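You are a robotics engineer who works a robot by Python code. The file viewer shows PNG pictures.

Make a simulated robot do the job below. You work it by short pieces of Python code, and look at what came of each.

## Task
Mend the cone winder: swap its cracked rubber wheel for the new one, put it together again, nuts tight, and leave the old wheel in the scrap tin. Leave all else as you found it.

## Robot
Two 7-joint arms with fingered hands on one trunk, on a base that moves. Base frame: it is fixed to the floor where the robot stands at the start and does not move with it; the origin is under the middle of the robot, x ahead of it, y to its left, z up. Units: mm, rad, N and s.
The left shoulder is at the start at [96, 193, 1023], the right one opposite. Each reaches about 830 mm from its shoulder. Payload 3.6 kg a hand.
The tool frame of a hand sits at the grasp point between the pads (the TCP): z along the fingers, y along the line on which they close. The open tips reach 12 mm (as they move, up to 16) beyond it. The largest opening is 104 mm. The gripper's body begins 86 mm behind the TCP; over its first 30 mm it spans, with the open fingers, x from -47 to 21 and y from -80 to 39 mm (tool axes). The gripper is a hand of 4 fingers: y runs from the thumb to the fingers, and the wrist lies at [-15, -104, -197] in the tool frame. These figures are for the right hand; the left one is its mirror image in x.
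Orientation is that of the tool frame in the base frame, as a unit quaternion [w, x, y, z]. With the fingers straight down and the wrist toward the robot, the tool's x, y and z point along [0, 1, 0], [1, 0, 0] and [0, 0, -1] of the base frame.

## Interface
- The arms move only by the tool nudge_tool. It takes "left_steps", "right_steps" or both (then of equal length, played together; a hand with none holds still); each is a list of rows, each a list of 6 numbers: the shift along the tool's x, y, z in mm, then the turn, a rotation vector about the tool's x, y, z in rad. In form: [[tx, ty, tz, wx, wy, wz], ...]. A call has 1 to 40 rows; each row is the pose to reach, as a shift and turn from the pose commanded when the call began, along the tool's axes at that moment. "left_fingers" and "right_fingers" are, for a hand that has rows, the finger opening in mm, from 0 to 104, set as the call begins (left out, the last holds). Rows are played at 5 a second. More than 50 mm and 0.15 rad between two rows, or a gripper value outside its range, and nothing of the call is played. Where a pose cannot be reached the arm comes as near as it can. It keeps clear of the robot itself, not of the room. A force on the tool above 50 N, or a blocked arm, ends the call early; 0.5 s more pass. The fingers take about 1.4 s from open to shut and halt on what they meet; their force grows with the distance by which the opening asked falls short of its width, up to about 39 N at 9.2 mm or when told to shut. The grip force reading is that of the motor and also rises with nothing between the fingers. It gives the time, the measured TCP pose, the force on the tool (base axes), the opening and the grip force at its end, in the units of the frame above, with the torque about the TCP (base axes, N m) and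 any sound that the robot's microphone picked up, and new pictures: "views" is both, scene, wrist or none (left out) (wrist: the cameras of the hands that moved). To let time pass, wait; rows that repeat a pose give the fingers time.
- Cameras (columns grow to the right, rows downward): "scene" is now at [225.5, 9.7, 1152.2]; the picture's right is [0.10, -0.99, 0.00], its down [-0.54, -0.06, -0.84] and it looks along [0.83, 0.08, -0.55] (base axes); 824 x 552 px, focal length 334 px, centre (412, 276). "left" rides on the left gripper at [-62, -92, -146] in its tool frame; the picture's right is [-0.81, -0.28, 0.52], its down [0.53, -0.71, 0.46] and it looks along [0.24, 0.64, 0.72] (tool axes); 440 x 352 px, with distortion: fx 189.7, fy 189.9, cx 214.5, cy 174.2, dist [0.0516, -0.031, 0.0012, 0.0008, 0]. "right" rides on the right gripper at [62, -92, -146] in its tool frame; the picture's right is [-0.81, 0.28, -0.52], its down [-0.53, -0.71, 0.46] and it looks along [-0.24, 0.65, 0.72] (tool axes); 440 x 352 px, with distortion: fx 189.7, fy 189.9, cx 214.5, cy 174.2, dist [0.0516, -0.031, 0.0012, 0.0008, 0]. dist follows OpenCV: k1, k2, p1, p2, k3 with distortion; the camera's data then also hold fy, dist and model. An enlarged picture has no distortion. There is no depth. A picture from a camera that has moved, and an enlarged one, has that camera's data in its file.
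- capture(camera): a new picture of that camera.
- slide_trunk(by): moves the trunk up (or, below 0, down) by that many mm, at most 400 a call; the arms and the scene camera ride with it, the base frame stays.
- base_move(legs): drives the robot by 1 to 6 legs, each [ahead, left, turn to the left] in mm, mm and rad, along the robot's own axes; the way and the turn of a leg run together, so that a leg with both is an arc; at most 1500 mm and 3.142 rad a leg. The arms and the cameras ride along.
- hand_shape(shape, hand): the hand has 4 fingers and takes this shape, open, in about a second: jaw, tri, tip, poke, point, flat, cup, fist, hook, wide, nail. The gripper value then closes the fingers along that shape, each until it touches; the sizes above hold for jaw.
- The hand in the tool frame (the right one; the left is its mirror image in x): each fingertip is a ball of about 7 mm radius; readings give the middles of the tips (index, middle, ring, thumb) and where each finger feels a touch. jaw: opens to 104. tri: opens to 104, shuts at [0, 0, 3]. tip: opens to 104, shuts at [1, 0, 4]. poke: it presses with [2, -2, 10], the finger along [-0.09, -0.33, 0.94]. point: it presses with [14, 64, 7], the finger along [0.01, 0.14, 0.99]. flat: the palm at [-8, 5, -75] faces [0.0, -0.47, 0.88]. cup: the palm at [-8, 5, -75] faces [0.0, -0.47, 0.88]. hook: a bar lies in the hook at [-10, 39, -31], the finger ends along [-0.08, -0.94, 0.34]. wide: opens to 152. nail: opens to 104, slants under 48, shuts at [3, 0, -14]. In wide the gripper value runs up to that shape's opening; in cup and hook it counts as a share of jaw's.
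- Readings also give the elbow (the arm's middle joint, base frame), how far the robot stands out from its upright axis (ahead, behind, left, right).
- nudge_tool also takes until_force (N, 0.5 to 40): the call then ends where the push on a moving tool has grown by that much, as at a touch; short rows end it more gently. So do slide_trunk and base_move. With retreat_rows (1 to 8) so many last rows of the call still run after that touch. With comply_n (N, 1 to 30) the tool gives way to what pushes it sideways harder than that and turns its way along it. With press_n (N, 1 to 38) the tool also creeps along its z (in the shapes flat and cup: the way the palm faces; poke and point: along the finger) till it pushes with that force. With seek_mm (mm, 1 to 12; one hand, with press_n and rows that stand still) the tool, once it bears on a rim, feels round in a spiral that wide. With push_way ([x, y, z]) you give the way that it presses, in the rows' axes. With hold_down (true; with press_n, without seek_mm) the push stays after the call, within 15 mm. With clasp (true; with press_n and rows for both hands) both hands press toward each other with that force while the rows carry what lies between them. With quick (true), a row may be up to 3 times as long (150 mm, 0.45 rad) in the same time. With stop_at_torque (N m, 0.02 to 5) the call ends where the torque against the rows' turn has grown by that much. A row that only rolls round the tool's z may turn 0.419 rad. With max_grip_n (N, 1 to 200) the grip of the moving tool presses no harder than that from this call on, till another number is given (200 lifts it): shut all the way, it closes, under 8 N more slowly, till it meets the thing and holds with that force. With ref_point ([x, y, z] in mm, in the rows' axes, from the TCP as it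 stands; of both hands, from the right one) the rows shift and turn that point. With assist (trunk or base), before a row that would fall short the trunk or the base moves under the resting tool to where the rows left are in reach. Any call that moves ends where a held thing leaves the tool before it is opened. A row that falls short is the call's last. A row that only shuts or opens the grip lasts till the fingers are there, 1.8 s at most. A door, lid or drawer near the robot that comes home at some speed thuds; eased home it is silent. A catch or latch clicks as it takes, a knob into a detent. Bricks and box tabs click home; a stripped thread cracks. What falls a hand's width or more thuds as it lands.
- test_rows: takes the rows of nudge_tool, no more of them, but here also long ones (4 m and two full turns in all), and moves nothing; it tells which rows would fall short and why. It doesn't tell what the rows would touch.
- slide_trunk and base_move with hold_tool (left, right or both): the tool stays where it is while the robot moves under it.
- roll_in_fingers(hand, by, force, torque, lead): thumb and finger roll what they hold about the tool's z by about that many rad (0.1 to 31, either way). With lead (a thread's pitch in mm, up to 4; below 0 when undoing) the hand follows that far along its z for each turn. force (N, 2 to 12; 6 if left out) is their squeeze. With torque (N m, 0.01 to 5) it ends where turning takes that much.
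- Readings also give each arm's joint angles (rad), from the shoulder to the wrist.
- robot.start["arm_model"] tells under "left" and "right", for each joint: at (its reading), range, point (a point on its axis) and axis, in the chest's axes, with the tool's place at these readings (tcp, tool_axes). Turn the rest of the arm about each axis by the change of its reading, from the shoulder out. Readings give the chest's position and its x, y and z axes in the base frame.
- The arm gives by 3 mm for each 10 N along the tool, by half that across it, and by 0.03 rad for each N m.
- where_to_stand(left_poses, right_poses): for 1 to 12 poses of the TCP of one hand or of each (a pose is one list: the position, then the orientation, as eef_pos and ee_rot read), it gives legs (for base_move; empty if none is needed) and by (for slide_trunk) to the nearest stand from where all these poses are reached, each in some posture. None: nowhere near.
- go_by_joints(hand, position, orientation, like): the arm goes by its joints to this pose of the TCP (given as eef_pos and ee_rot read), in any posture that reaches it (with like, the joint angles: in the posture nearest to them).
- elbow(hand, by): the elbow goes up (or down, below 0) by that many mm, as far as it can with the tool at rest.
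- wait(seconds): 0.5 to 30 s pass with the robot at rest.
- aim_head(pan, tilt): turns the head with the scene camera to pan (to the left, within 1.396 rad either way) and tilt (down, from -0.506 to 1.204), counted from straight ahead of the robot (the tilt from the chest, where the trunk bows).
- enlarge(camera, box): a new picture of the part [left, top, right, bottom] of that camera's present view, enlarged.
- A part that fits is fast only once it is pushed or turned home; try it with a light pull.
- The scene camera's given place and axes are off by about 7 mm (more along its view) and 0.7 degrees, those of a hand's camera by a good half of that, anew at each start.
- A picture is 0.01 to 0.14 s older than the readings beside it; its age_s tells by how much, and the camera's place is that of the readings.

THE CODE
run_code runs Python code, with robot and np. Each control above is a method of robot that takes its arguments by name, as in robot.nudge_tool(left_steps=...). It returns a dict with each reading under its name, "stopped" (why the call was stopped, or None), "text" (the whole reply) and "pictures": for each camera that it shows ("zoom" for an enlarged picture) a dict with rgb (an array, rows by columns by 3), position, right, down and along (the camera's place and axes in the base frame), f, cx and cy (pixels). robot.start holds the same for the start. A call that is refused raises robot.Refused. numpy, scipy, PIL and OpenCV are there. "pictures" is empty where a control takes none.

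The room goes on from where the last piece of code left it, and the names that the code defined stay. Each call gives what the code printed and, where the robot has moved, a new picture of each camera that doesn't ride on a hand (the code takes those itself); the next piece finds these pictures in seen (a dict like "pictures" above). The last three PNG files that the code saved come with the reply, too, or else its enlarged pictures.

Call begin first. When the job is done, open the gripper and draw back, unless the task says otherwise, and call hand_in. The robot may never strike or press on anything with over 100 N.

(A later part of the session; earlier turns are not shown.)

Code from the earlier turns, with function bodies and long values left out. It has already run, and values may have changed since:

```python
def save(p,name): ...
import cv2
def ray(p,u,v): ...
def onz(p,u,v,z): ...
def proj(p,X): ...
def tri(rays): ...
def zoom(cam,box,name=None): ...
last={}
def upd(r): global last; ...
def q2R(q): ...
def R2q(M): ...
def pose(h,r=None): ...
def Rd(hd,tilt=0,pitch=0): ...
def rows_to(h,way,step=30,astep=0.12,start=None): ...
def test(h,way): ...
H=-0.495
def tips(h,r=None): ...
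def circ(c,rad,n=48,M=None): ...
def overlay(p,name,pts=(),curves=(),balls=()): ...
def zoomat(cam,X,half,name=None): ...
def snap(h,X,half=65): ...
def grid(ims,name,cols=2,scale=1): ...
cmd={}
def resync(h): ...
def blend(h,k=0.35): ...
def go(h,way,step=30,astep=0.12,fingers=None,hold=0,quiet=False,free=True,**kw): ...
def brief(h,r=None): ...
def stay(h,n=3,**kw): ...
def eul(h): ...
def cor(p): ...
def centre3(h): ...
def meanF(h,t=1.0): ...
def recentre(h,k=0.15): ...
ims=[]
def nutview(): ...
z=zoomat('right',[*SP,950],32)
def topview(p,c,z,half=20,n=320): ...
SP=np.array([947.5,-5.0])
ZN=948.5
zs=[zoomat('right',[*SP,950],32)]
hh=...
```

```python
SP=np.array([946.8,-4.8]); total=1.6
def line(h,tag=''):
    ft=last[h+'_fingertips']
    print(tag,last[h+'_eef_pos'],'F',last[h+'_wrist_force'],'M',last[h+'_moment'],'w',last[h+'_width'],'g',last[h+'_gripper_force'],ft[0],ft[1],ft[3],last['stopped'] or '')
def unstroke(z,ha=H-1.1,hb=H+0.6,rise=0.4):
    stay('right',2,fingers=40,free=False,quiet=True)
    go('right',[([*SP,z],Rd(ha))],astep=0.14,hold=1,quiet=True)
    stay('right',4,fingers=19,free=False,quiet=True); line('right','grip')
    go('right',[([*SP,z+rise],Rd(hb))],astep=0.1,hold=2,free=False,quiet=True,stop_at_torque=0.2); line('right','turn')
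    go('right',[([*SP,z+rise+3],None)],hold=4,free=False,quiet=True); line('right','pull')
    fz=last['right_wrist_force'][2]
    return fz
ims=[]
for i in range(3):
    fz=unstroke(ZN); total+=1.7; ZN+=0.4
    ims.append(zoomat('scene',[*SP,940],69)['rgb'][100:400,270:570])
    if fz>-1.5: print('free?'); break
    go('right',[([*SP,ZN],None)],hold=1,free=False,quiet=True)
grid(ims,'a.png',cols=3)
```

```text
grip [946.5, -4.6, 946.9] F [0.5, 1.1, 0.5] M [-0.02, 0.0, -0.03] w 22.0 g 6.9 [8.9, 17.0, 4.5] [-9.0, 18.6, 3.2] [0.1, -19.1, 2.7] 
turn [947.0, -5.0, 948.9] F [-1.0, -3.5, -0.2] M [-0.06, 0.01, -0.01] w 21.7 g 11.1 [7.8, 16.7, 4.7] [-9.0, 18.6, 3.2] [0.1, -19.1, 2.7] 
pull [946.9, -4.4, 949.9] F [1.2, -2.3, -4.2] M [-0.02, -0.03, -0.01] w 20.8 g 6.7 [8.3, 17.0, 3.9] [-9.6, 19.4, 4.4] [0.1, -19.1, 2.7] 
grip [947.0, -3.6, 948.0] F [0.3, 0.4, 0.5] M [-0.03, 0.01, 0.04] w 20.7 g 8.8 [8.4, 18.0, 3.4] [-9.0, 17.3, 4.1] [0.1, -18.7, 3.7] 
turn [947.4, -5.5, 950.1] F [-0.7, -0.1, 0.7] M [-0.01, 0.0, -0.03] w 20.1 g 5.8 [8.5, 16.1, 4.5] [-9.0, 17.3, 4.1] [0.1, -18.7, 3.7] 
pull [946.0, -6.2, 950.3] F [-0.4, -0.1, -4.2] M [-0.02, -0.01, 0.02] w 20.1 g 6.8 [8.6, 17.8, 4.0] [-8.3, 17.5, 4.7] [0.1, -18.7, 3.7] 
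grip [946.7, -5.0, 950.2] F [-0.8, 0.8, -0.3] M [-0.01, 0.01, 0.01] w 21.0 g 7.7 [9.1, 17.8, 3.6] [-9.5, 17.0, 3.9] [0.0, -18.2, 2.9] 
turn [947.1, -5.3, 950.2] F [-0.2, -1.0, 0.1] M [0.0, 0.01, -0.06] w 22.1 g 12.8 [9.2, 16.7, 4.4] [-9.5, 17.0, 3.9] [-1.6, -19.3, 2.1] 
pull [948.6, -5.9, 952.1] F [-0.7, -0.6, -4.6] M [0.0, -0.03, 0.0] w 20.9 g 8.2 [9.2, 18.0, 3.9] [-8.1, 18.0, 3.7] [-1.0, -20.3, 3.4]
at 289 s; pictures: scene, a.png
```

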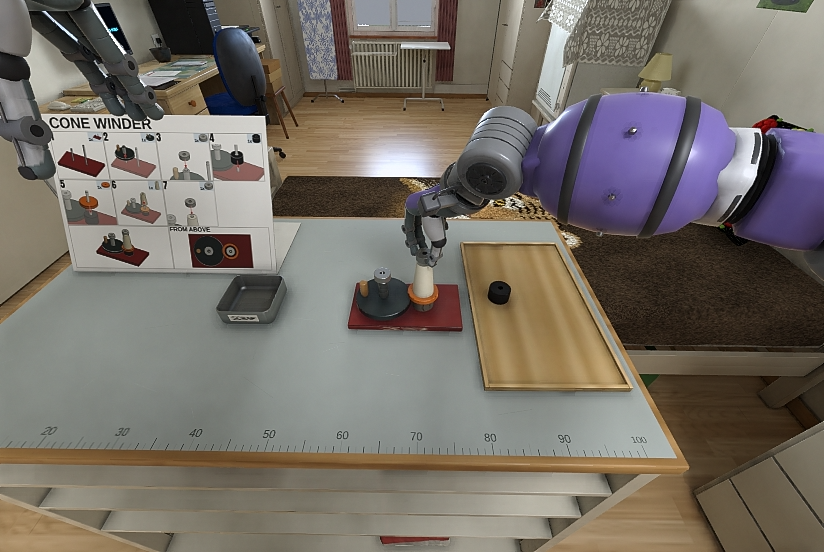

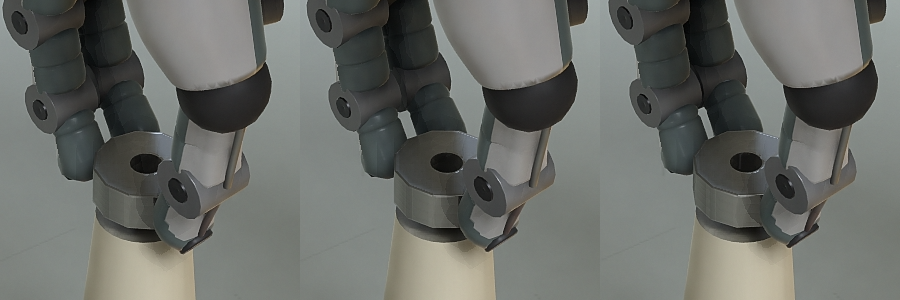

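```python
ims=[]
for i in range(6):
    fz=unstroke(ZN); total+=1.7; ZN+=0.35
    ims.append(zoomat('scene',[*SP,940],69)['rgb'][100:400,270:570])
    if fz>-1.5: print('free?'); break
    go('right',[([*SP,ZN],None)],hold=1,free=False,quiet=True)
print(total,ZN)
grid(ims,'a.png',cols=3)
```

```text
grip [947.1, -5.4, 949.6] F [-0.9, -0.5, 0.0] M [0.02, 0.02, 0.01] w 21.6 g 10.4 [8.2, 17.2, 4.5] [-9.4, 17.1, 3.9] [-0.1, -20.1, 2.8] 
turn [948.1, -4.9, 950.0] F [-0.1, -1.4, 0.3] M [-0.01, 0.0, -0.04] w 21.6 g 10.6 [10.0, 16.3, 4.1] [-9.4, 17.1, 3.9] [0.8, -19.6, 2.6] 
pull [948.1, -5.1, 951.3] F [-0.7, -2.1, -5.4] M [-0.02, 0.01, -0.02] w 21.8 g 10.5 [10.0, 16.3, 4.1] [-9.4, 17.1, 3.9] [0.8, -19.6, 2.6] 
grip [945.2, -4.5, 951.1] F [-6.3, 0.4, 1.1] M [0.04, 0.05, 0.05] w 22.8 g 9.3 [7.4, 19.3, 5.3] [-8.1, 15.9, 3.6] [0.0, -19.1, 2.6] 
turn [948.1, -8.4, 951.7] F [-0.5, -5.5, 2.0] M [-0.01, 0.0, -0.02] w 20.7 g 8.4 [8.3, 18.4, 3.7] [-9.0, 15.9, 3.4] [0.2, -19.6, 2.8] 
pull [946.9, -8.4, 952.6] F [0.8, -4.5, -2.8] M [-0.01, -0.03, -0.02] w 21.0 g 8.6 [8.3, 18.4, 3.7] [-9.0, 15.9, 3.4] [0.0, -19.3, 3.1] 
grip [946.0, -4.2, 951.4] F [-0.7, 0.9, 0.1] M [0.01, 0.01, -0.02] w 21.4 g 8.7 [9.1, 18.0, 4.1] [-8.1, 16.7, 4.3] [-0.1, -18.9, 3.4] 
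turn [947.0, -5.9, 950.7] F [-1.8, -3.1, 0.4] M [-0.01, -0.01, 0.01] w 21.3 g 9.5 [7.8, 18.2, 3.9] [-9.4, 17.0, 3.6] [-1.2, -20.0, 3.4] 
pull [946.9, -4.8, 950.7] F [-0.9, -1.5, -3.1] M [-0.02, -0.01, 0.0] w 21.4 g 10.5 [9.2, 18.1, 4.7] [-9.4, 17.0, 3.6] [-0.2, -19.4, 3.5] 
grip [946.8, -4.4, 950.4] F [-0.6, 1.8, 0.7] M [0.0, 0.01, -0.01] w 22.3 g 12.4 [9.3, 18.6, 3.1] [-9.2, 16.7, 2.7] [0.0, -17.9, 2.5] 
turn [946.8, -6.0, 950.5] F [-0.7, 0.0, 2.1] M [0.02, -0.01, -0.02] w 23.0 g 17.2 [7.7, 18.2, 3.6] [-9.2, 16.7, 2.7] [0.0, -17.9, 2.5] 
pull [946.6, -4.4, 952.1] F [-1.0, -1.4, -3.0] M [0.01, -0.01, -0.03] w 21.9 g 11.4 [8.7, 18.2, 3.7] [-9.7, 18.1, 3.9] [0.0, -17.9, 2.5] 
grip [946.9, -5.3, 950.1] F [-0.3, 0.1, 0.4] M [0.03, 0.0, 0.01] w 20.3 g 6.4 [8.7, 17.3, 4.0] [-7.5, 16.7, 4.1] [0.4, -20.4, 3.3] 
turn [947.6, -3.9, 951.0] F [-0.4, -2.2, -0.7] M [-0.03, 0.02, 0.01] w 21.7 g 10.9 [8.7, 17.3, 4.0] [-8.7, 15.0, 2.6] [-1.1, -20.1, 3.2] 
pull [947.4, -6.1, 953.0] F [0.7, -0.3, -4.2] M [0.0, -0.02, 0.03] w 21.7 g 10.1 [8.7, 17.3, 4.0] [-9.5, 18.0, 3.9] [-0.3, -19.2, 3.5] 
grip [947.6, -3.8, 952.2] F [0.6, 0.5, 0.7] M [-0.01, 0.0, -0.01] w 22.8 g 11.6 [9.3, 18.2, 3.6] [-9.2, 18.3, 4.9] [0.4, -19.0, 2.0] 
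turn [947.3, -4.4, 952.3] F [-2.4, 0.1, 0.9] M [0.0, -0.02, -0.05] w 21.6 g 11.4 [9.0, 17.9, 3.7] [-8.2, 16.8, 3.8] [0.4, -19.0, 2.0] 
pull [947.5, -5.1, 954.4] F [-1.3, -1.6, -3.2] M [0.01, 0.03, 0.02] w 21.3 g 7.0 [9.0, 17.9, 3.7] [-7.6, 18.7, 4.4] [-0.3, -20.5, 2.6] 
16.9 951.8000000000001
at 367 s; pictures: scene, a.png
```

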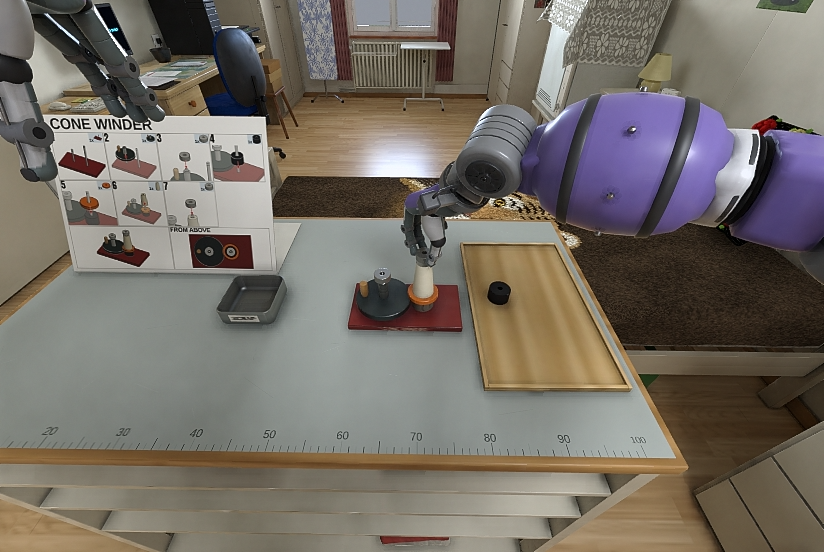

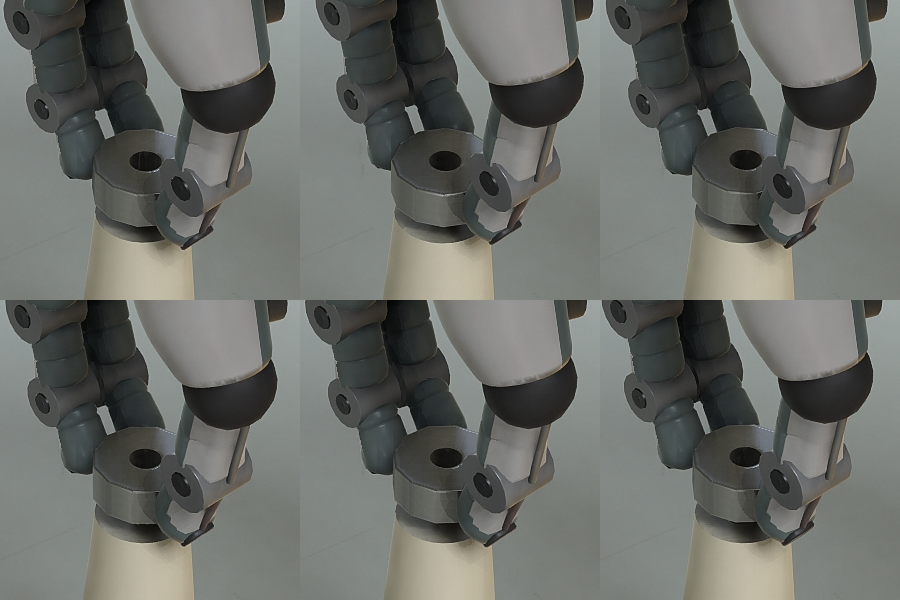

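```python
def unstroke(z,ha=H-1.1,hb=H+0.6,rise=0.35):
    stay('right',2,fingers=40,free=False,quiet=True)
    go('right',[([*SP,z],Rd(ha))],astep=0.14,hold=1,quiet=True,free=False)
    stay('right',4,fingers=19,free=False,quiet=True); line('right','grip')
    go('right',[([*SP,z+rise],Rd(hb))],astep=0.1,hold=2,free=False,quiet=True,stop_at_torque=0.2); line('right','turn')
    go('right',[([*SP,z+rise+3],None)],hold=4,free=False,quiet=True); line('right','pull')
    return last['right_wrist_force'][2]
SP=np.array([947.0,-5.0])
ims=[]
for i in range(6):
    fz=unstroke(ZN); total+=1.7; ZN+=0.33
    ims.append(zoomat('scene',[*SP,940],69)['rgb'][100:400,270:570])
    if fz>-1.5: print('free?'); break
    go('right',[([*SP,ZN],None)],hold=1,free=False,quiet=True)
print(total,ZN)
grid(ims,'a.png',cols=3)
```

```text
grip [948.1, -3.4, 951.5] F [1.0, 2.4, -0.2] M [-0.01, -0.02, 0.01] w 23.9 g 21.4 [7.8, 18.3, 2.9] [-9.8, 16.6, 1.8] [0.6, -17.6, 1.5] 
turn [947.5, -5.4, 952.5] F [-2.4, -2.7, 1.6] M [-0.04, 0.01, -0.02] w 21.9 g 14.0 [9.2, 17.9, 3.0] [-8.7, 17.5, 1.9] [-0.3, -17.7, 2.9] 
pull [947.5, -5.5, 953.5] F [-2.4, -1.5, -4.2] M [-0.03, 0.02, 0.01] w 21.9 g 12.7 [8.0, 18.2, 4.1] [-8.7, 17.5, 1.9] [-0.1, -18.6, 3.5] 
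grip [947.1, -5.9, 952.9] F [-1.1, 1.3, -0.1] M [0.04, 0.02, -0.01] w 23.4 g 14.8 [8.1, 18.5, 3.2] [-8.8, 17.1, 3.1] [-0.5, -19.1, 2.8] 
turn [947.2, -6.1, 953.2] F [-0.9, -0.7, 0.2] M [-0.02, 0.01, -0.01] w 23.0 g 11.7 [8.6, 18.4, 3.5] [-8.8, 17.1, 3.1] [0.4, -17.5, 2.8] 
pull [947.6, -5.9, 955.7] F [0.1, -0.4, 0.0] M [0.01, 0.01, 0.02] w 23.0 g 11.2 [8.6, 18.4, 3.5] [-8.8, 17.1, 3.1] [0.3, -17.6, 2.1] 
free?
20.299999999999997 952.4600000000002
at 391 s; pictures: scene, a.png
```

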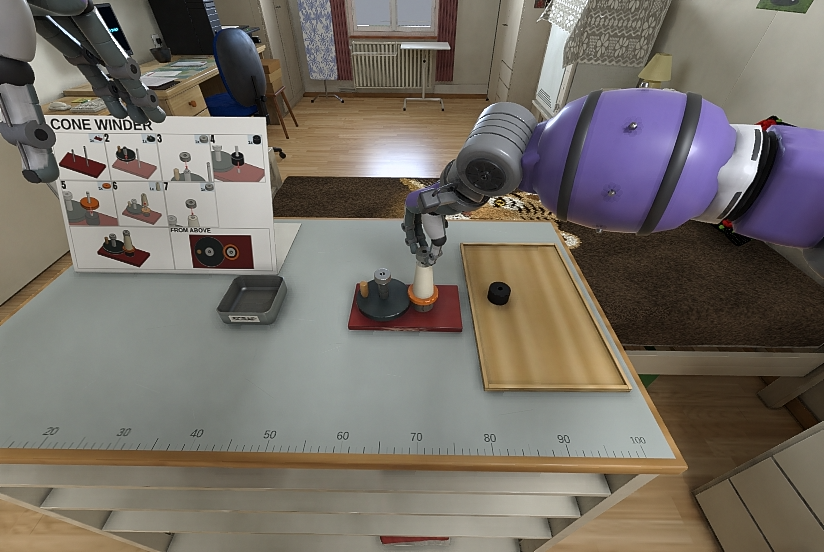

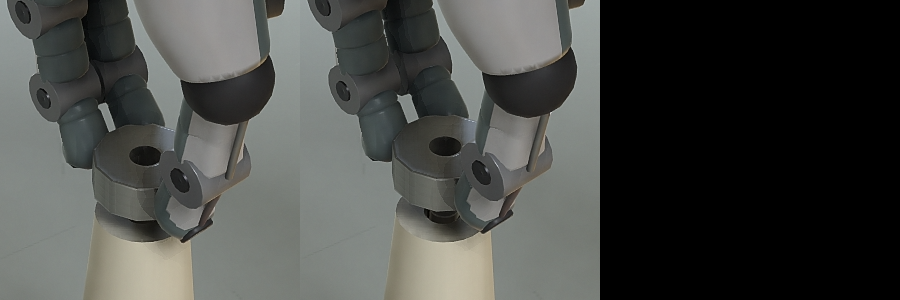

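```python
go('right',[([*SP,975],None)],step=4,hold=1,free=False,until_force=4)
go('right',[([*SP,1000],Rd(H))],step=10,hold=2)
w3=zoomat('scene',[*SP,950],69,'a.png')
w1=zoomat('right',[*SP,960],50,'b.png')
HT=-0.44
def TF(f,l): return np.array([948.5,0.3])+f*np.array([np.cos(HT),np.sin(HT)])+l*np.array([-np.sin(HT),np.cos(HT)])
PN=TF(-110,-255); PC=TF(125,-235); PD=TF(-80,-160); print(PN,PC,PD)
s=robot.capture(camera='scene')['pictures']['scene']
overlay(cor(s),'c.png',curves=[circ([*PN,825],14),circ([*PC,825],19),circ([*PD,825],28)])
test('right',[([*PN,1000],Rd(H)),([*PN,830],Rd(H)),([*PC,1000],Rd(H)),([*PC,870],Rd(H))])
```

```text
right pos [947.0, -4.5, 975.3] F [-0.1, 0.1, -1.2] M [0.02, 0.02, 0.04] w 22.3 g 9.6
   | right_touch: [[6.2, 14.7, 3.9], [-5.6, 12.8, 3.0], -, [-0.1, -13.0, 2.6]]
right pos [947.8, -5.1, 1000.4] F [0.4, 0.5, 0.3] M [-0.01, -0.01, 0.0] w 22.2 g 8.6
   | right_touch: [[6.2, 13.8, 4.7], [-7.6, 13.7, 3.5], -, [0.5, -13.1, 2.4]]
[ 740.363 -183.558] [ 961.498 -265.559] [ 807.97  -110.385]
every row is in reach
right fingertips at the last pose, as now bent (base frame): [[981.0, -267.0, 865.0], [972.0, -281.0, 865.0], [946.0, -286.0, 935.0], [944.0, -256.0, 866.0]]
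at 395 s; pictures: scene, a.png, b.png, c.png
```

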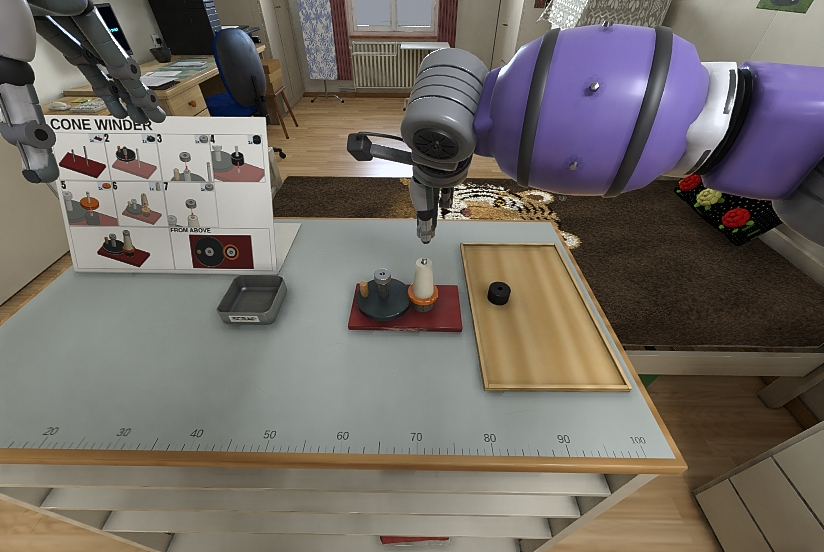

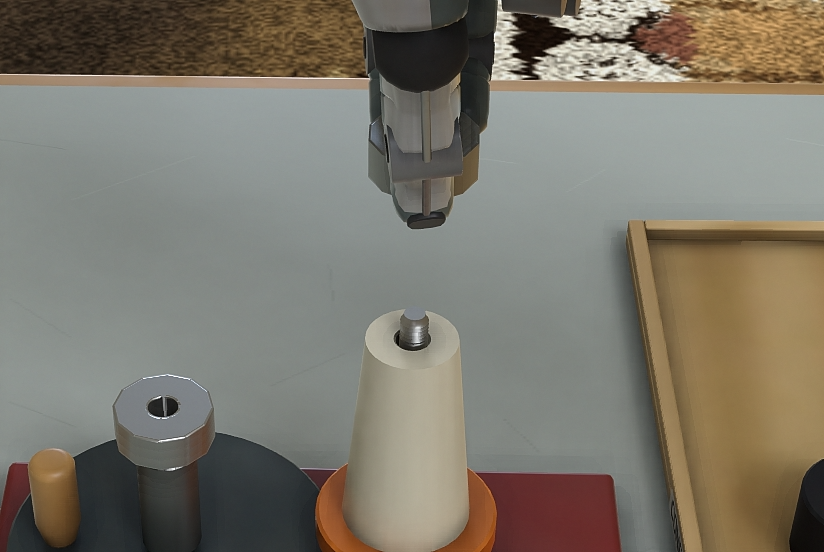

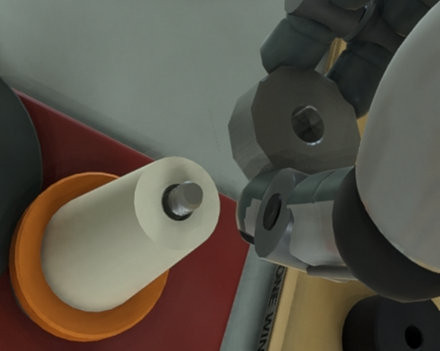

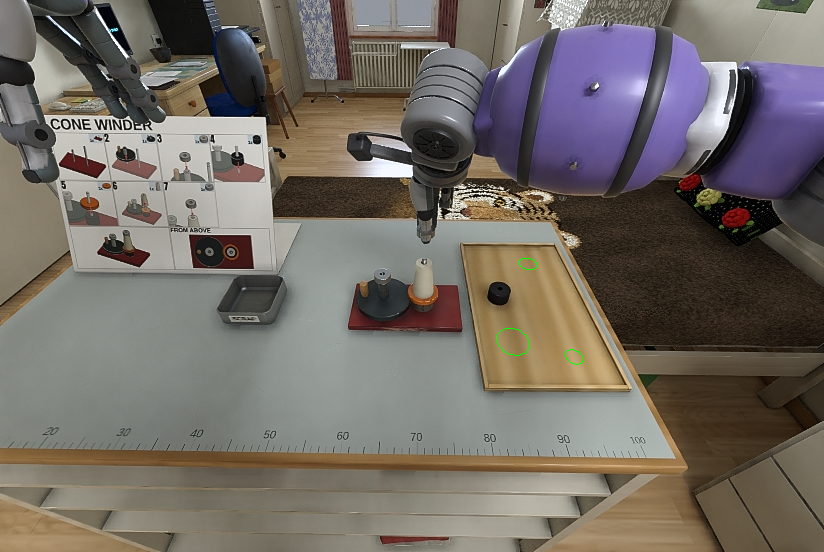

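```python
go('right',[([*PN,1000],Rd(H)),([*PN,860],Rd(H))],step=25,hold=2)
print(last['right_joint angles'],last['right_elbow'])
go('right',[([*PN,822],Rd(H))],step=2,until_force=2.5)
print(tips('right'))
w1=zoomat('right',[*PN,835],50,'b.png')
```

```text
right pos [740.4, -182.5, 859.4] F [0.0, -0.3, -0.5] M [-0.01, 0.03, -0.05] w 21.5 g 6.9
   | right_touch: [[6.0, 13.7, 3.9], [-6.5, 12.8, 3.3], -, [0.4, -13.8, 3.7]]
[1.923, 1.211, -1.843, 2.094, -2.466, 0.977, -1.854] [390.0, -248.8, 1156.0]
right pos [740.2, -183.7, 838.6] F [0.1, -0.6, 0.5] M [0.01, -0.01, 0.01] w 22.6 g 12.3
   | right_touch: [[6.1, 14.4, 3.4], [-6.5, 13.1, 2.6], -, [-0.5, -12.9, 2.5]]
   | stopped in row 13 (right hand): the force on the tool changed by as much as was asked; the commanded pose now lies on the row's line, as far along as the tool got
[[ 759.663 -183.832  834.62 ]
 [ 751.209 -198.928  835.237]
 [ 724.512 -203.574  904.518]
 [ 724.17  -175.089  836.669]]
at 402 s; pictures: scene, b.png
```

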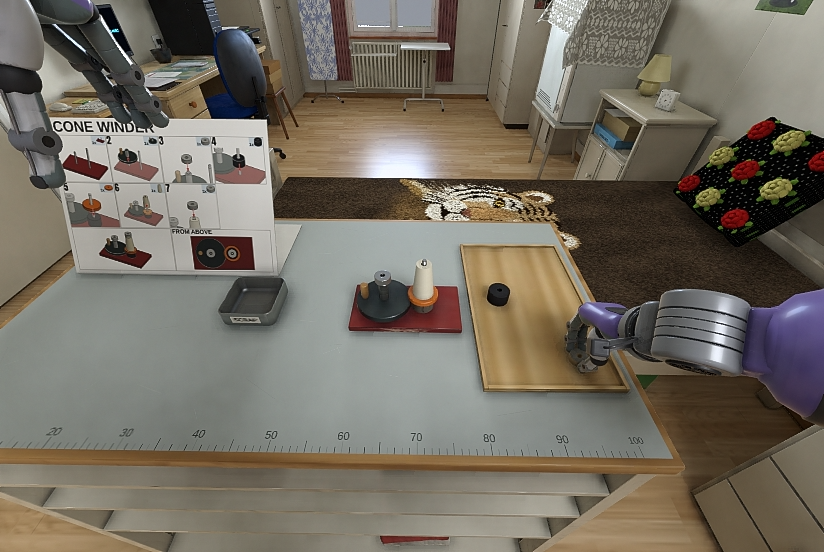

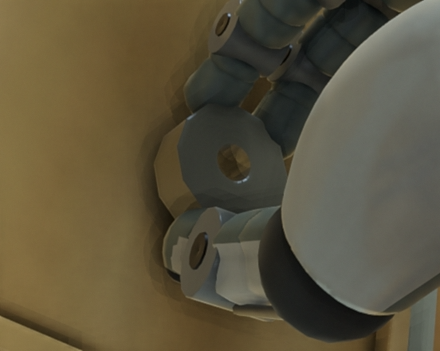

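```python
stay('right',3,fingers=42,free=False)
go('right',[([*PN,900],Rd(H))],step=15,hold=1)
wn=zoomat('right',[*PN,835],40,'a.png')
go('right',[([*PN,1000],Rd(H)),([*SP,1000],Rd(H))],step=30,hold=2,fingers=48)
go('right',[([*SP,921],Rd(H))],step=8,hold=2,until_force=4)
stay('right',5,fingers=21,free=False)
print(last['right_fingertips'],centre3('right'))
w1=zoomat('right',[*SP,920],50,'b.png')
w3=zoomat('scene',[*SP,900],69,'c.png')
```

```text
right pos [740.3, -183.7, 838.5] F [-0.2, 0.0, -0.5] M [0.0, -0.03, -0.01] w 41.9 g 0.1
right pos [741.5, -182.8, 900.9] F [-1.0, 0.1, 0.6] M [0.03, 0.0, 0.0] w 42.0 g 0.1
right pos [946.0, -6.4, 1002.1] F [-0.5, 0.1, 0.5] M [0.0, -0.01, 0.02] w 47.4 g 0.0
right pos [947.4, -6.8, 920.3] F [-1.3, 0.0, -0.2] M [-0.03, -0.02, -0.01] w 47.4 g 0.1
right pos [947.0, -6.3, 920.6] F [-1.6, 2.4, 0.3] M [0.02, 0.01, 0.02] w 25.1 g 17.8
   | right_touch: [[5.8, 12.9, 4.1], [-5.8, 14.0, 2.7], -, [0.3, -13.0, 2.7]]
[[8.2, 17.1, 3.1], [-8.6, 18.1, 3.1], [-24.7, -4.8, -66.5], [-0.3, -17.7, 1.9]] (array([947.28 ,  -7.806]), np.float64(18.677866258247033))
at 414 s; pictures: scene, a.png, b.png, c.png
```

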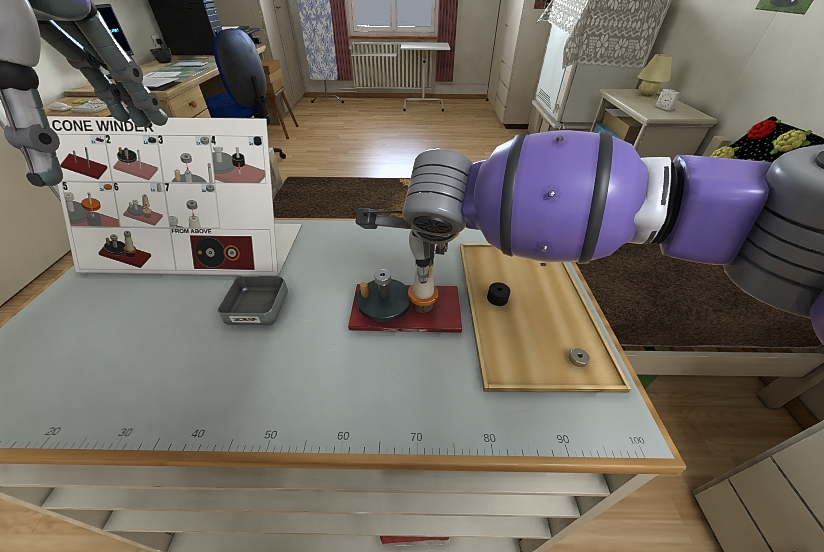

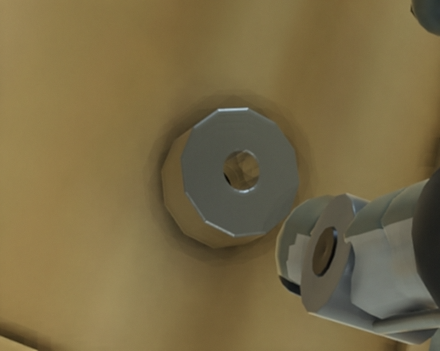

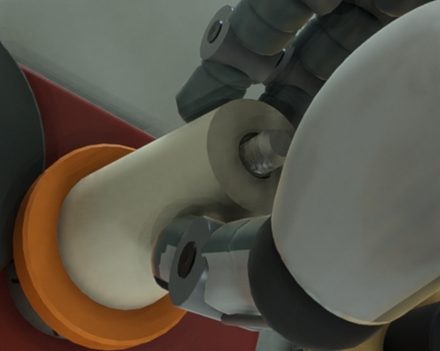

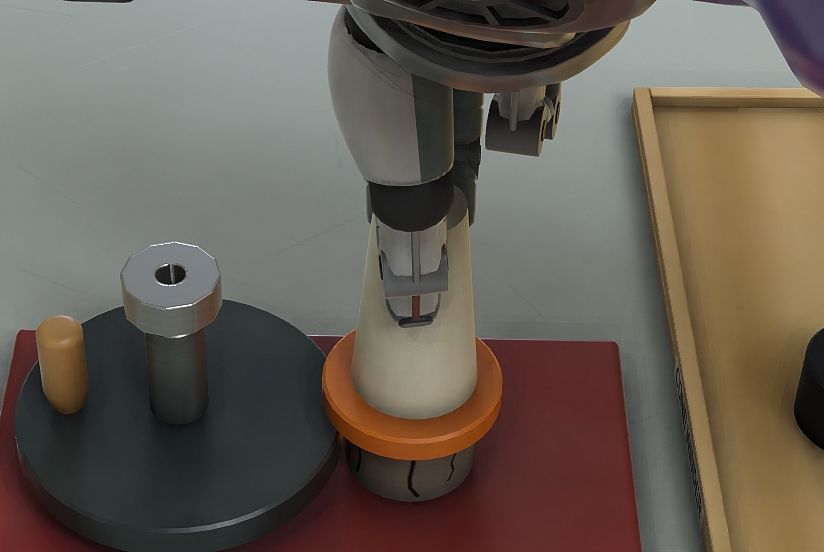

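```python
pc=recentre('right',0.3)
go('right',[(pc,None)],hold=1,free=False)
for zt in (940,975,1020):
    go('right',[([pc[0],pc[1],zt],None)],step=4,hold=1,free=False,until_force=5)
    if last['stopped']: break
w1=zoomat('right',[*SP,970],70,'b.png')
w3=zoomat('scene',[*SP,930],90,'c.png')
```

```text
right pos [946.6, -4.3, 921.8] F [-0.5, 0.7, 1.4] M [0.02, -0.01, -0.02] w 22.9 g 9.2
   | right_touch: [[5.9, 13.0, 4.1], [-5.8, 15.2, 3.7], -, [0.2, -12.6, 3.1]]
right pos [947.2, -4.4, 939.7] F [-0.7, 0.0, -0.2] M [0.01, -0.02, 0.01] w 22.3 g 5.7
   | right_touch: [[6.6, 12.9, 4.2], [-5.9, 14.7, 3.1], -, [0.8, -12.8, 3.7]]
right pos [947.7, -3.9, 974.2] F [0.2, 0.6, -0.7] M [-0.03, -0.02, 0.0] w 23.0 g 9.0
   | right_touch: [[6.2, 13.6, 4.4], [-5.1, 14.1, 3.9], -, [0.4, -12.8, 3.8]]
right pos [945.7, -6.3, 1020.3] F [-0.2, 0.4, 0.0] M [-0.03, -0.01, 0.01] w 23.0 g 8.9
   | right_touch: [[5.9, 12.8, 3.9], [-5.9, 14.4, 3.1], -, [-0.3, -12.9, 3.3]]
at 422 s; pictures: scene, b.png, c.png
```

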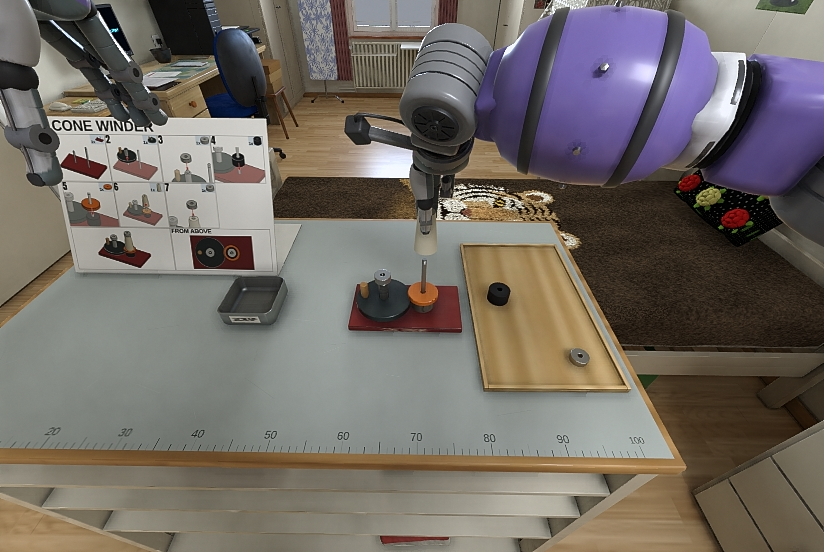

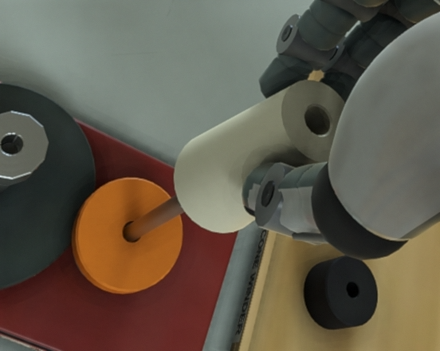

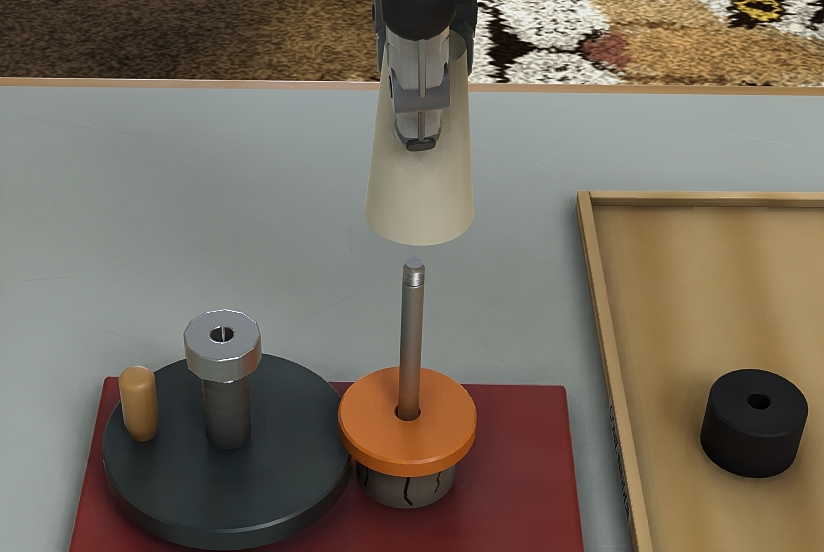

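```python
cone_ref=(w1,pose('right'))
go('right',[([*PC,1020],Rd(H)),([*PC,905],Rd(H))],step=20,hold=2)
go('right',[([*PC,868],Rd(H))],step=2,until_force=2.5)
w1=zoomat('right',[*PC,870],60,'a.png')
```

```text
right pos [959.7, -264.7, 905.0] F [0.2, -0.2, -0.3] M [-0.03, 0.02, 0.0] w 23.0 g 8.8
   | right_touch: [[5.4, 12.6, 3.8], [-5.5, 13.9, 3.5], -, [-0.6, -12.9, 3.3]]
right pos [962.1, -265.3, 878.1] F [-1.0, -0.2, 0.8] M [0.02, -0.01, -0.01] w 23.0 g 9.5
   | right_touch: [[5.3, 14.2, 3.8], [-6.0, 13.8, 3.7], -, [-0.1, -13.4, 3.4]]
   | stopped in row 15 (right hand): the force on the tool changed by as much as was asked; the commanded pose now lies on the row's line, as far along as the tool got
at 430 s; pictures: scene, a.png
```

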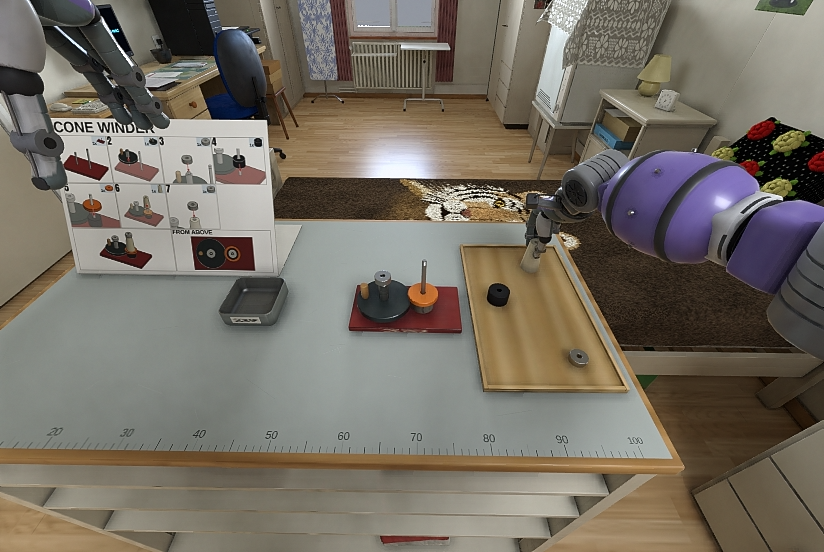

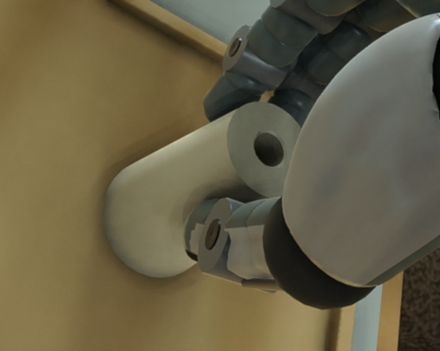

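```python
PCa=pose('right')[0].copy()
stay('right',4,fingers=48,free=False)
go('right',[([*PCa[:2],950],Rd(H))],step=12,hold=1)
wc=zoomat('right',[*PC,880],50,'a.png')
go('right',[([*PC,1010],Rd(H)),([*SP,1010],Rd(H))],step=30,hold=2)
w1=zoomat('right',[*SP,895],50)
w3=zoomat('scene',[*SP,890],69)
cs=[circ([*SP,870],27.5),circ([*SP,862],27.5),circ([*SP,835],20),circ([*SP,946],3),circ([*SP,870],5)]
overlay(w1,'b.png',curves=cs); overlay(cor(w3),'c.png',curves=cs)
```

```text
right pos [962.1, -265.4, 877.9] F [-0.1, -0.2, -0.6] M [-0.02, 0.02, -0.01] w 47.2 g 0.0
right pos [961.6, -265.0, 951.5] F [-0.1, -0.8, -0.3] M [-0.03, -0.04, -0.01] w 47.2 g 0.0
right pos [947.1, -4.9, 1010.3] F [0.4, 0.1, -0.7] M [0.02, 0.02, 0.04] w 47.2 g 0.0
at 436 s; pictures: scene, a.png, b.png, c.png
```

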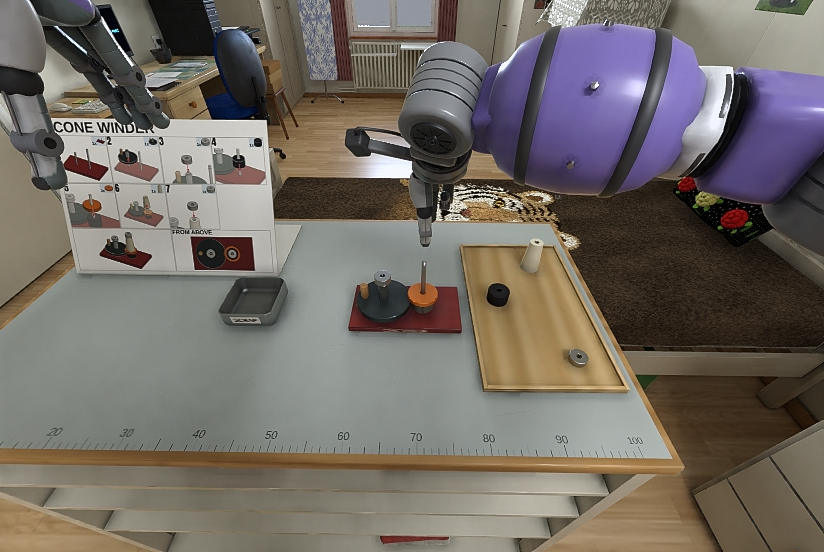

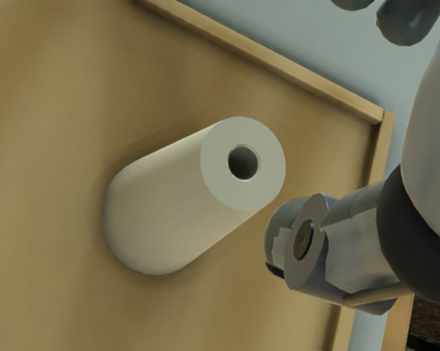

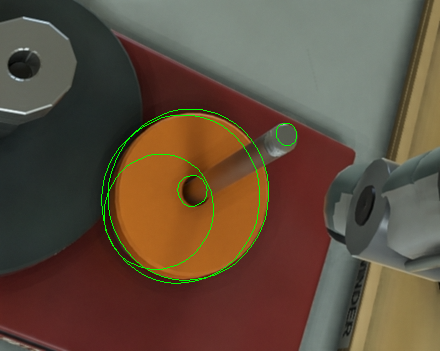

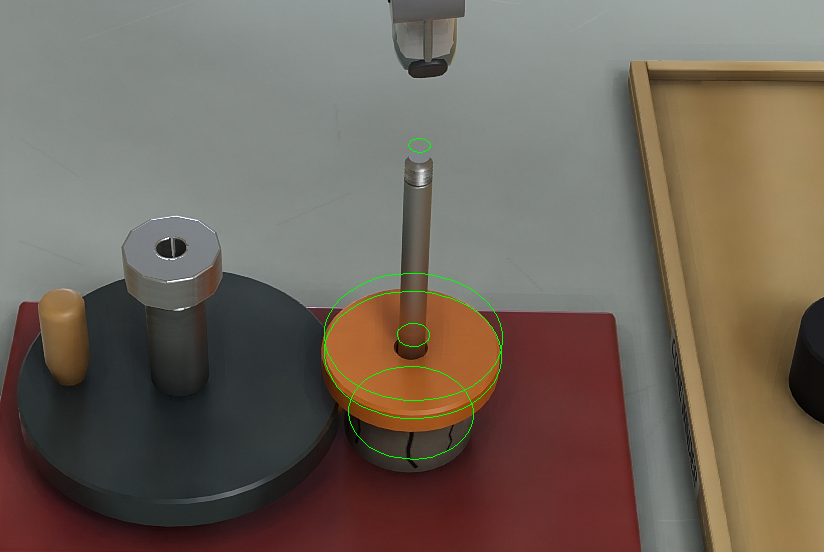

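```python
upd(robot.hand_shape(shape='tip',hand='right'))
RT=Rd(H,0.45)
CT=np.array([0,0,3.3])
def at(X,M,c=CT): return (np.array(X,float)-M@c,M)
go('right',[at([*SP,990],RT)],fingers=74,hold=3)
print(last['right_fingertips'])
go('right',[at([*SP,900],RT)],step=6,hold=1,until_force=3)
w3=zoomat('scene',[*SP,920],90,'a.png')
if not last['stopped']:
    go('right',[at([*SP,866],RT)],step=4,hold=2,until_force=3)
print(tips('right'))
w1=zoomat('right',[*SP,875],70); T=tips('right'); overlay(w1,'b.png',curves=cs[:2],balls=[T[0],T[3]])
w3=zoomat('scene',[*SP,890],69,'c.png')
```

```text
right pos [946.5, -7.0, 994.0] F [-0.1, -0.5, -0.8] M [0.01, -0.03, 0.0] w 74.2 g 0.1
[[-0.1, 43.6, 3.5], [-8.6, -3.9, -47.8], [-25.0, -6.6, -55.0], [-0.6, -45.1, 2.8]]
right pos [946.5, -5.5, 903.8] F [-0.3, 0.1, 0.5] M [0.02, -0.02, -0.03] w 74.2 g 0.1
right pos [945.3, -6.8, 869.0] F [0.2, 0.6, 0.5] M [0.01, -0.02, 0.01] w 74.2 g 0.1
[[984.338 -26.255 865.722]
 [928.378 -30.085 908.313]
 [917.496 -44.55  907.67 ]
 [905.934  15.228 866.303]]
at 446 s; pictures: scene, a.png, b.png, c.png
```

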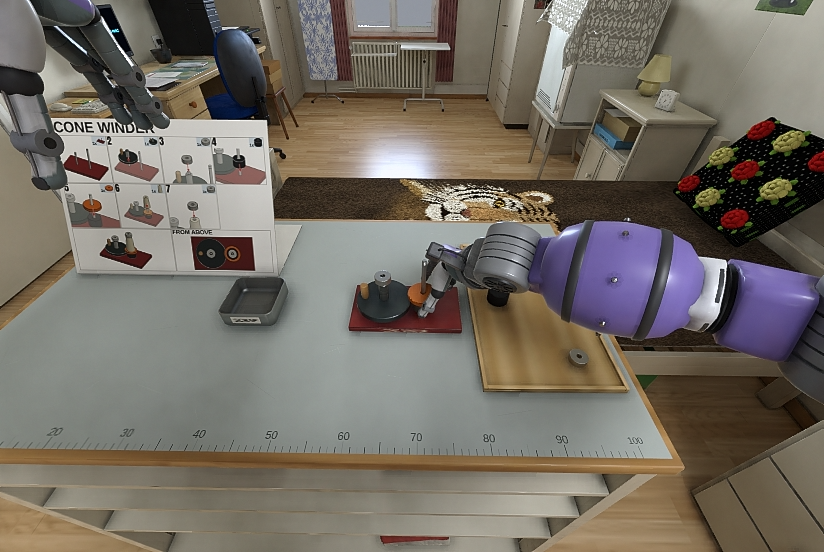

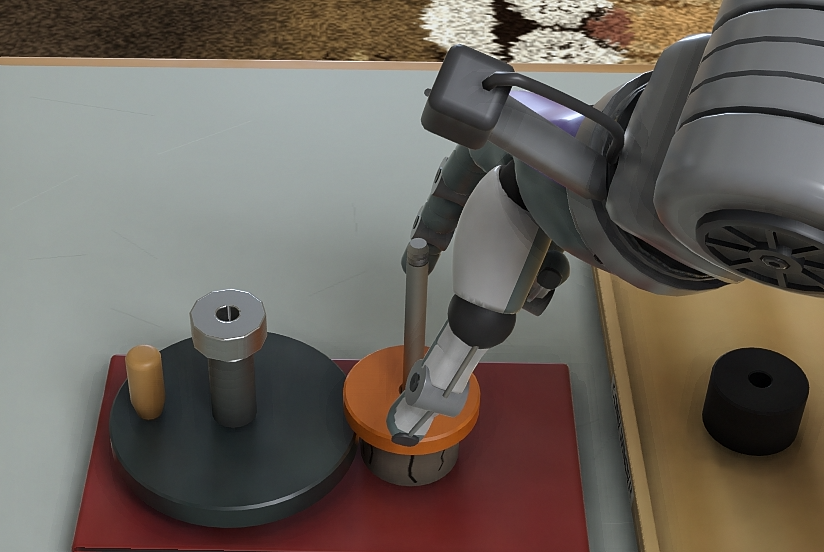

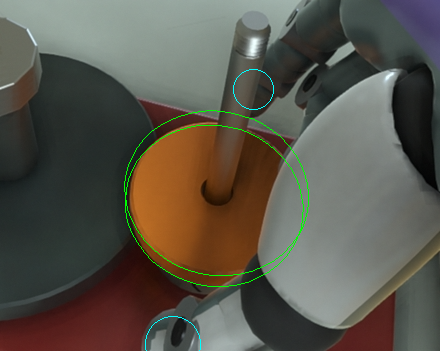

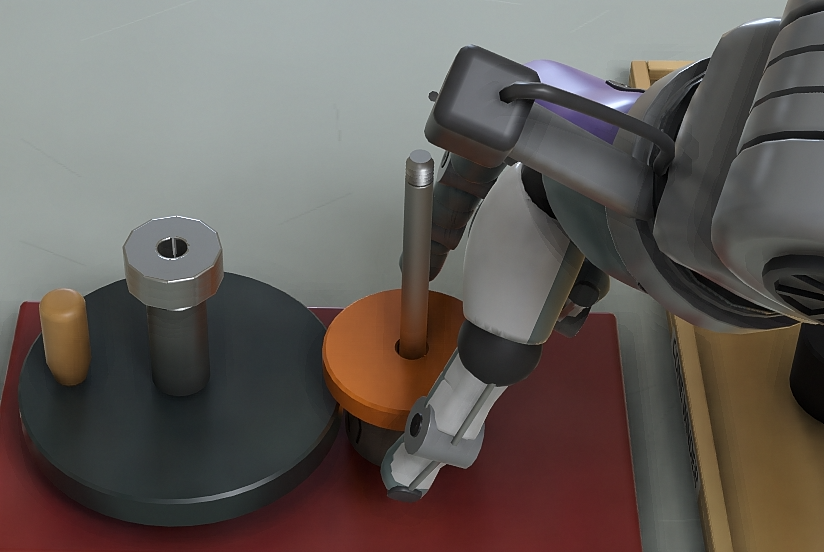

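```python
go('right',[at([*SP,865.3],RT)],hold=1)
stay('right',6,fingers=46,free=False,max_grip_n=10)
print(last['right_fingertips'],tips('right'))
w1=zoomat('right',[*SP,875],60,'b.png')
w3=zoomat('scene',[*SP,890],69,'c.png')
```

```text
right pos [945.5, -5.3, 867.4] F [-0.6, 0.3, 0.0] M [0.01, 0.02, 0.03] w 74.2 g 0.1
right pos [945.5, -5.4, 867.3] F [0.7, -0.7, -0.9] M [0.0, 0.02, -0.03] w 48.5 g 10.3
   | right_touch: [[1.5, 27.6, 4.3], -, -, [-0.2, -26.2, 2.2]]
[[1.3, 31.3, 3.7], [-9.1, -2.3, -58.8], [-25.5, -4.2, -65.9], [-0.3, -32.3, 3.6]] [[974.357 -17.825 864.474]
 [927.515 -34.058 916.298]
 [917.358 -48.866 915.564]
 [917.689  11.091 863.989]]
at 448 s; pictures: scene, b.png, c.png
```

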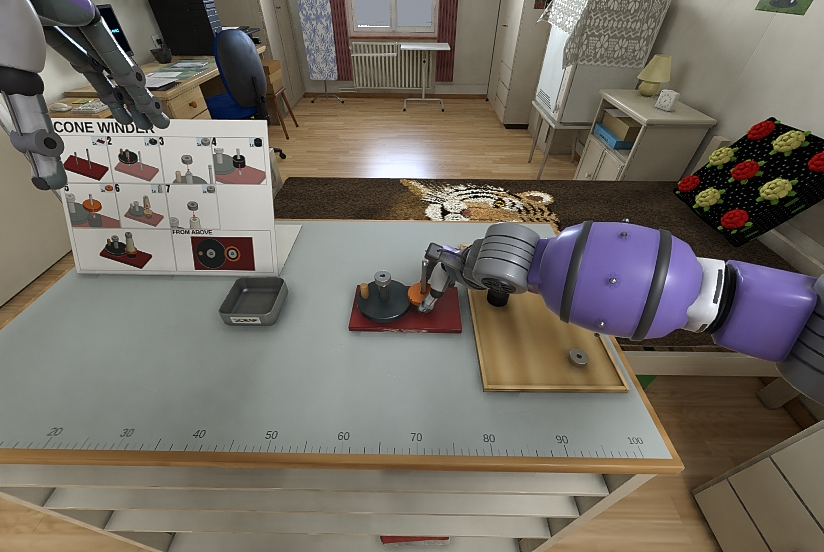

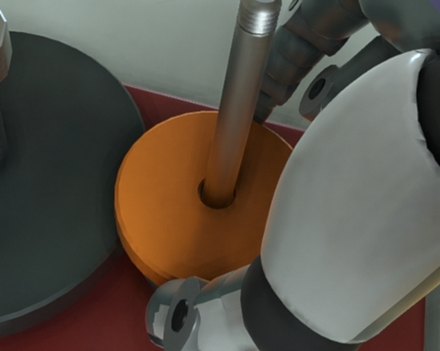

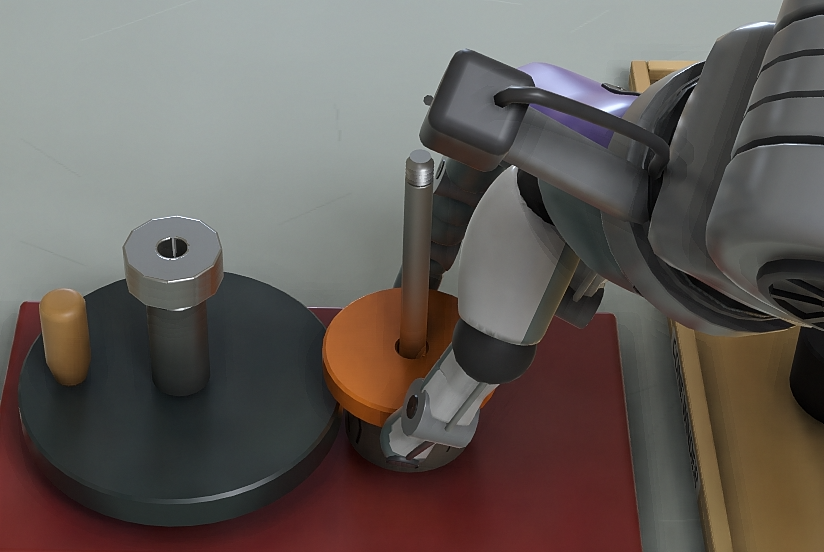

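```python
pc,Mc=cmd['right']; ims=[]
for dz in (15,50,78,105):
    go('right',[(pc+np.array([0,0,dz]),None)],step=4,hold=1,free=False,until_force=4)
    ims.append(zoomat('right',pose('right')[0],60)['rgb'])
    if last['stopped']: break
grid(ims,'b.png')
w3=zoomat('scene',[*SP,940],69,'c.png')
```

```text
right pos [946.5, -6.3, 882.0] F [0.0, -0.3, -0.4] M [0.02, 0.02, 0.01] w 48.5 g 9.2
   | right_touch: [[1.3, 26.4, 3.7], -, -, [-0.9, -25.7, 1.8]]
right pos [945.7, -6.8, 917.8] F [0.7, 0.1, -1.6] M [-0.03, 0.01, -0.02] w 48.5 g 9.8
   | right_touch: [[1.3, 26.9, 4.2], -, -, [0.0, -26.1, 2.0]]
right pos [945.1, -6.4, 945.5] F [0.0, -0.1, -1.0] M [-0.01, 0.0, 0.04] w 48.4 g 9.7
   | right_touch: [[1.1, 26.3, 4.0], -, -, [0.1, -26.5, 1.9]]
right pos [946.0, -6.9, 971.2] F [0.3, 0.8, 0.4] M [0.0, -0.02, -0.03] w 48.4 g 9.8
   | right_touch: [[0.5, 26.3, 4.3], -, -, [-0.1, -25.7, 2.1]]
at 455 s; pictures: scene, b.png, c.png
```

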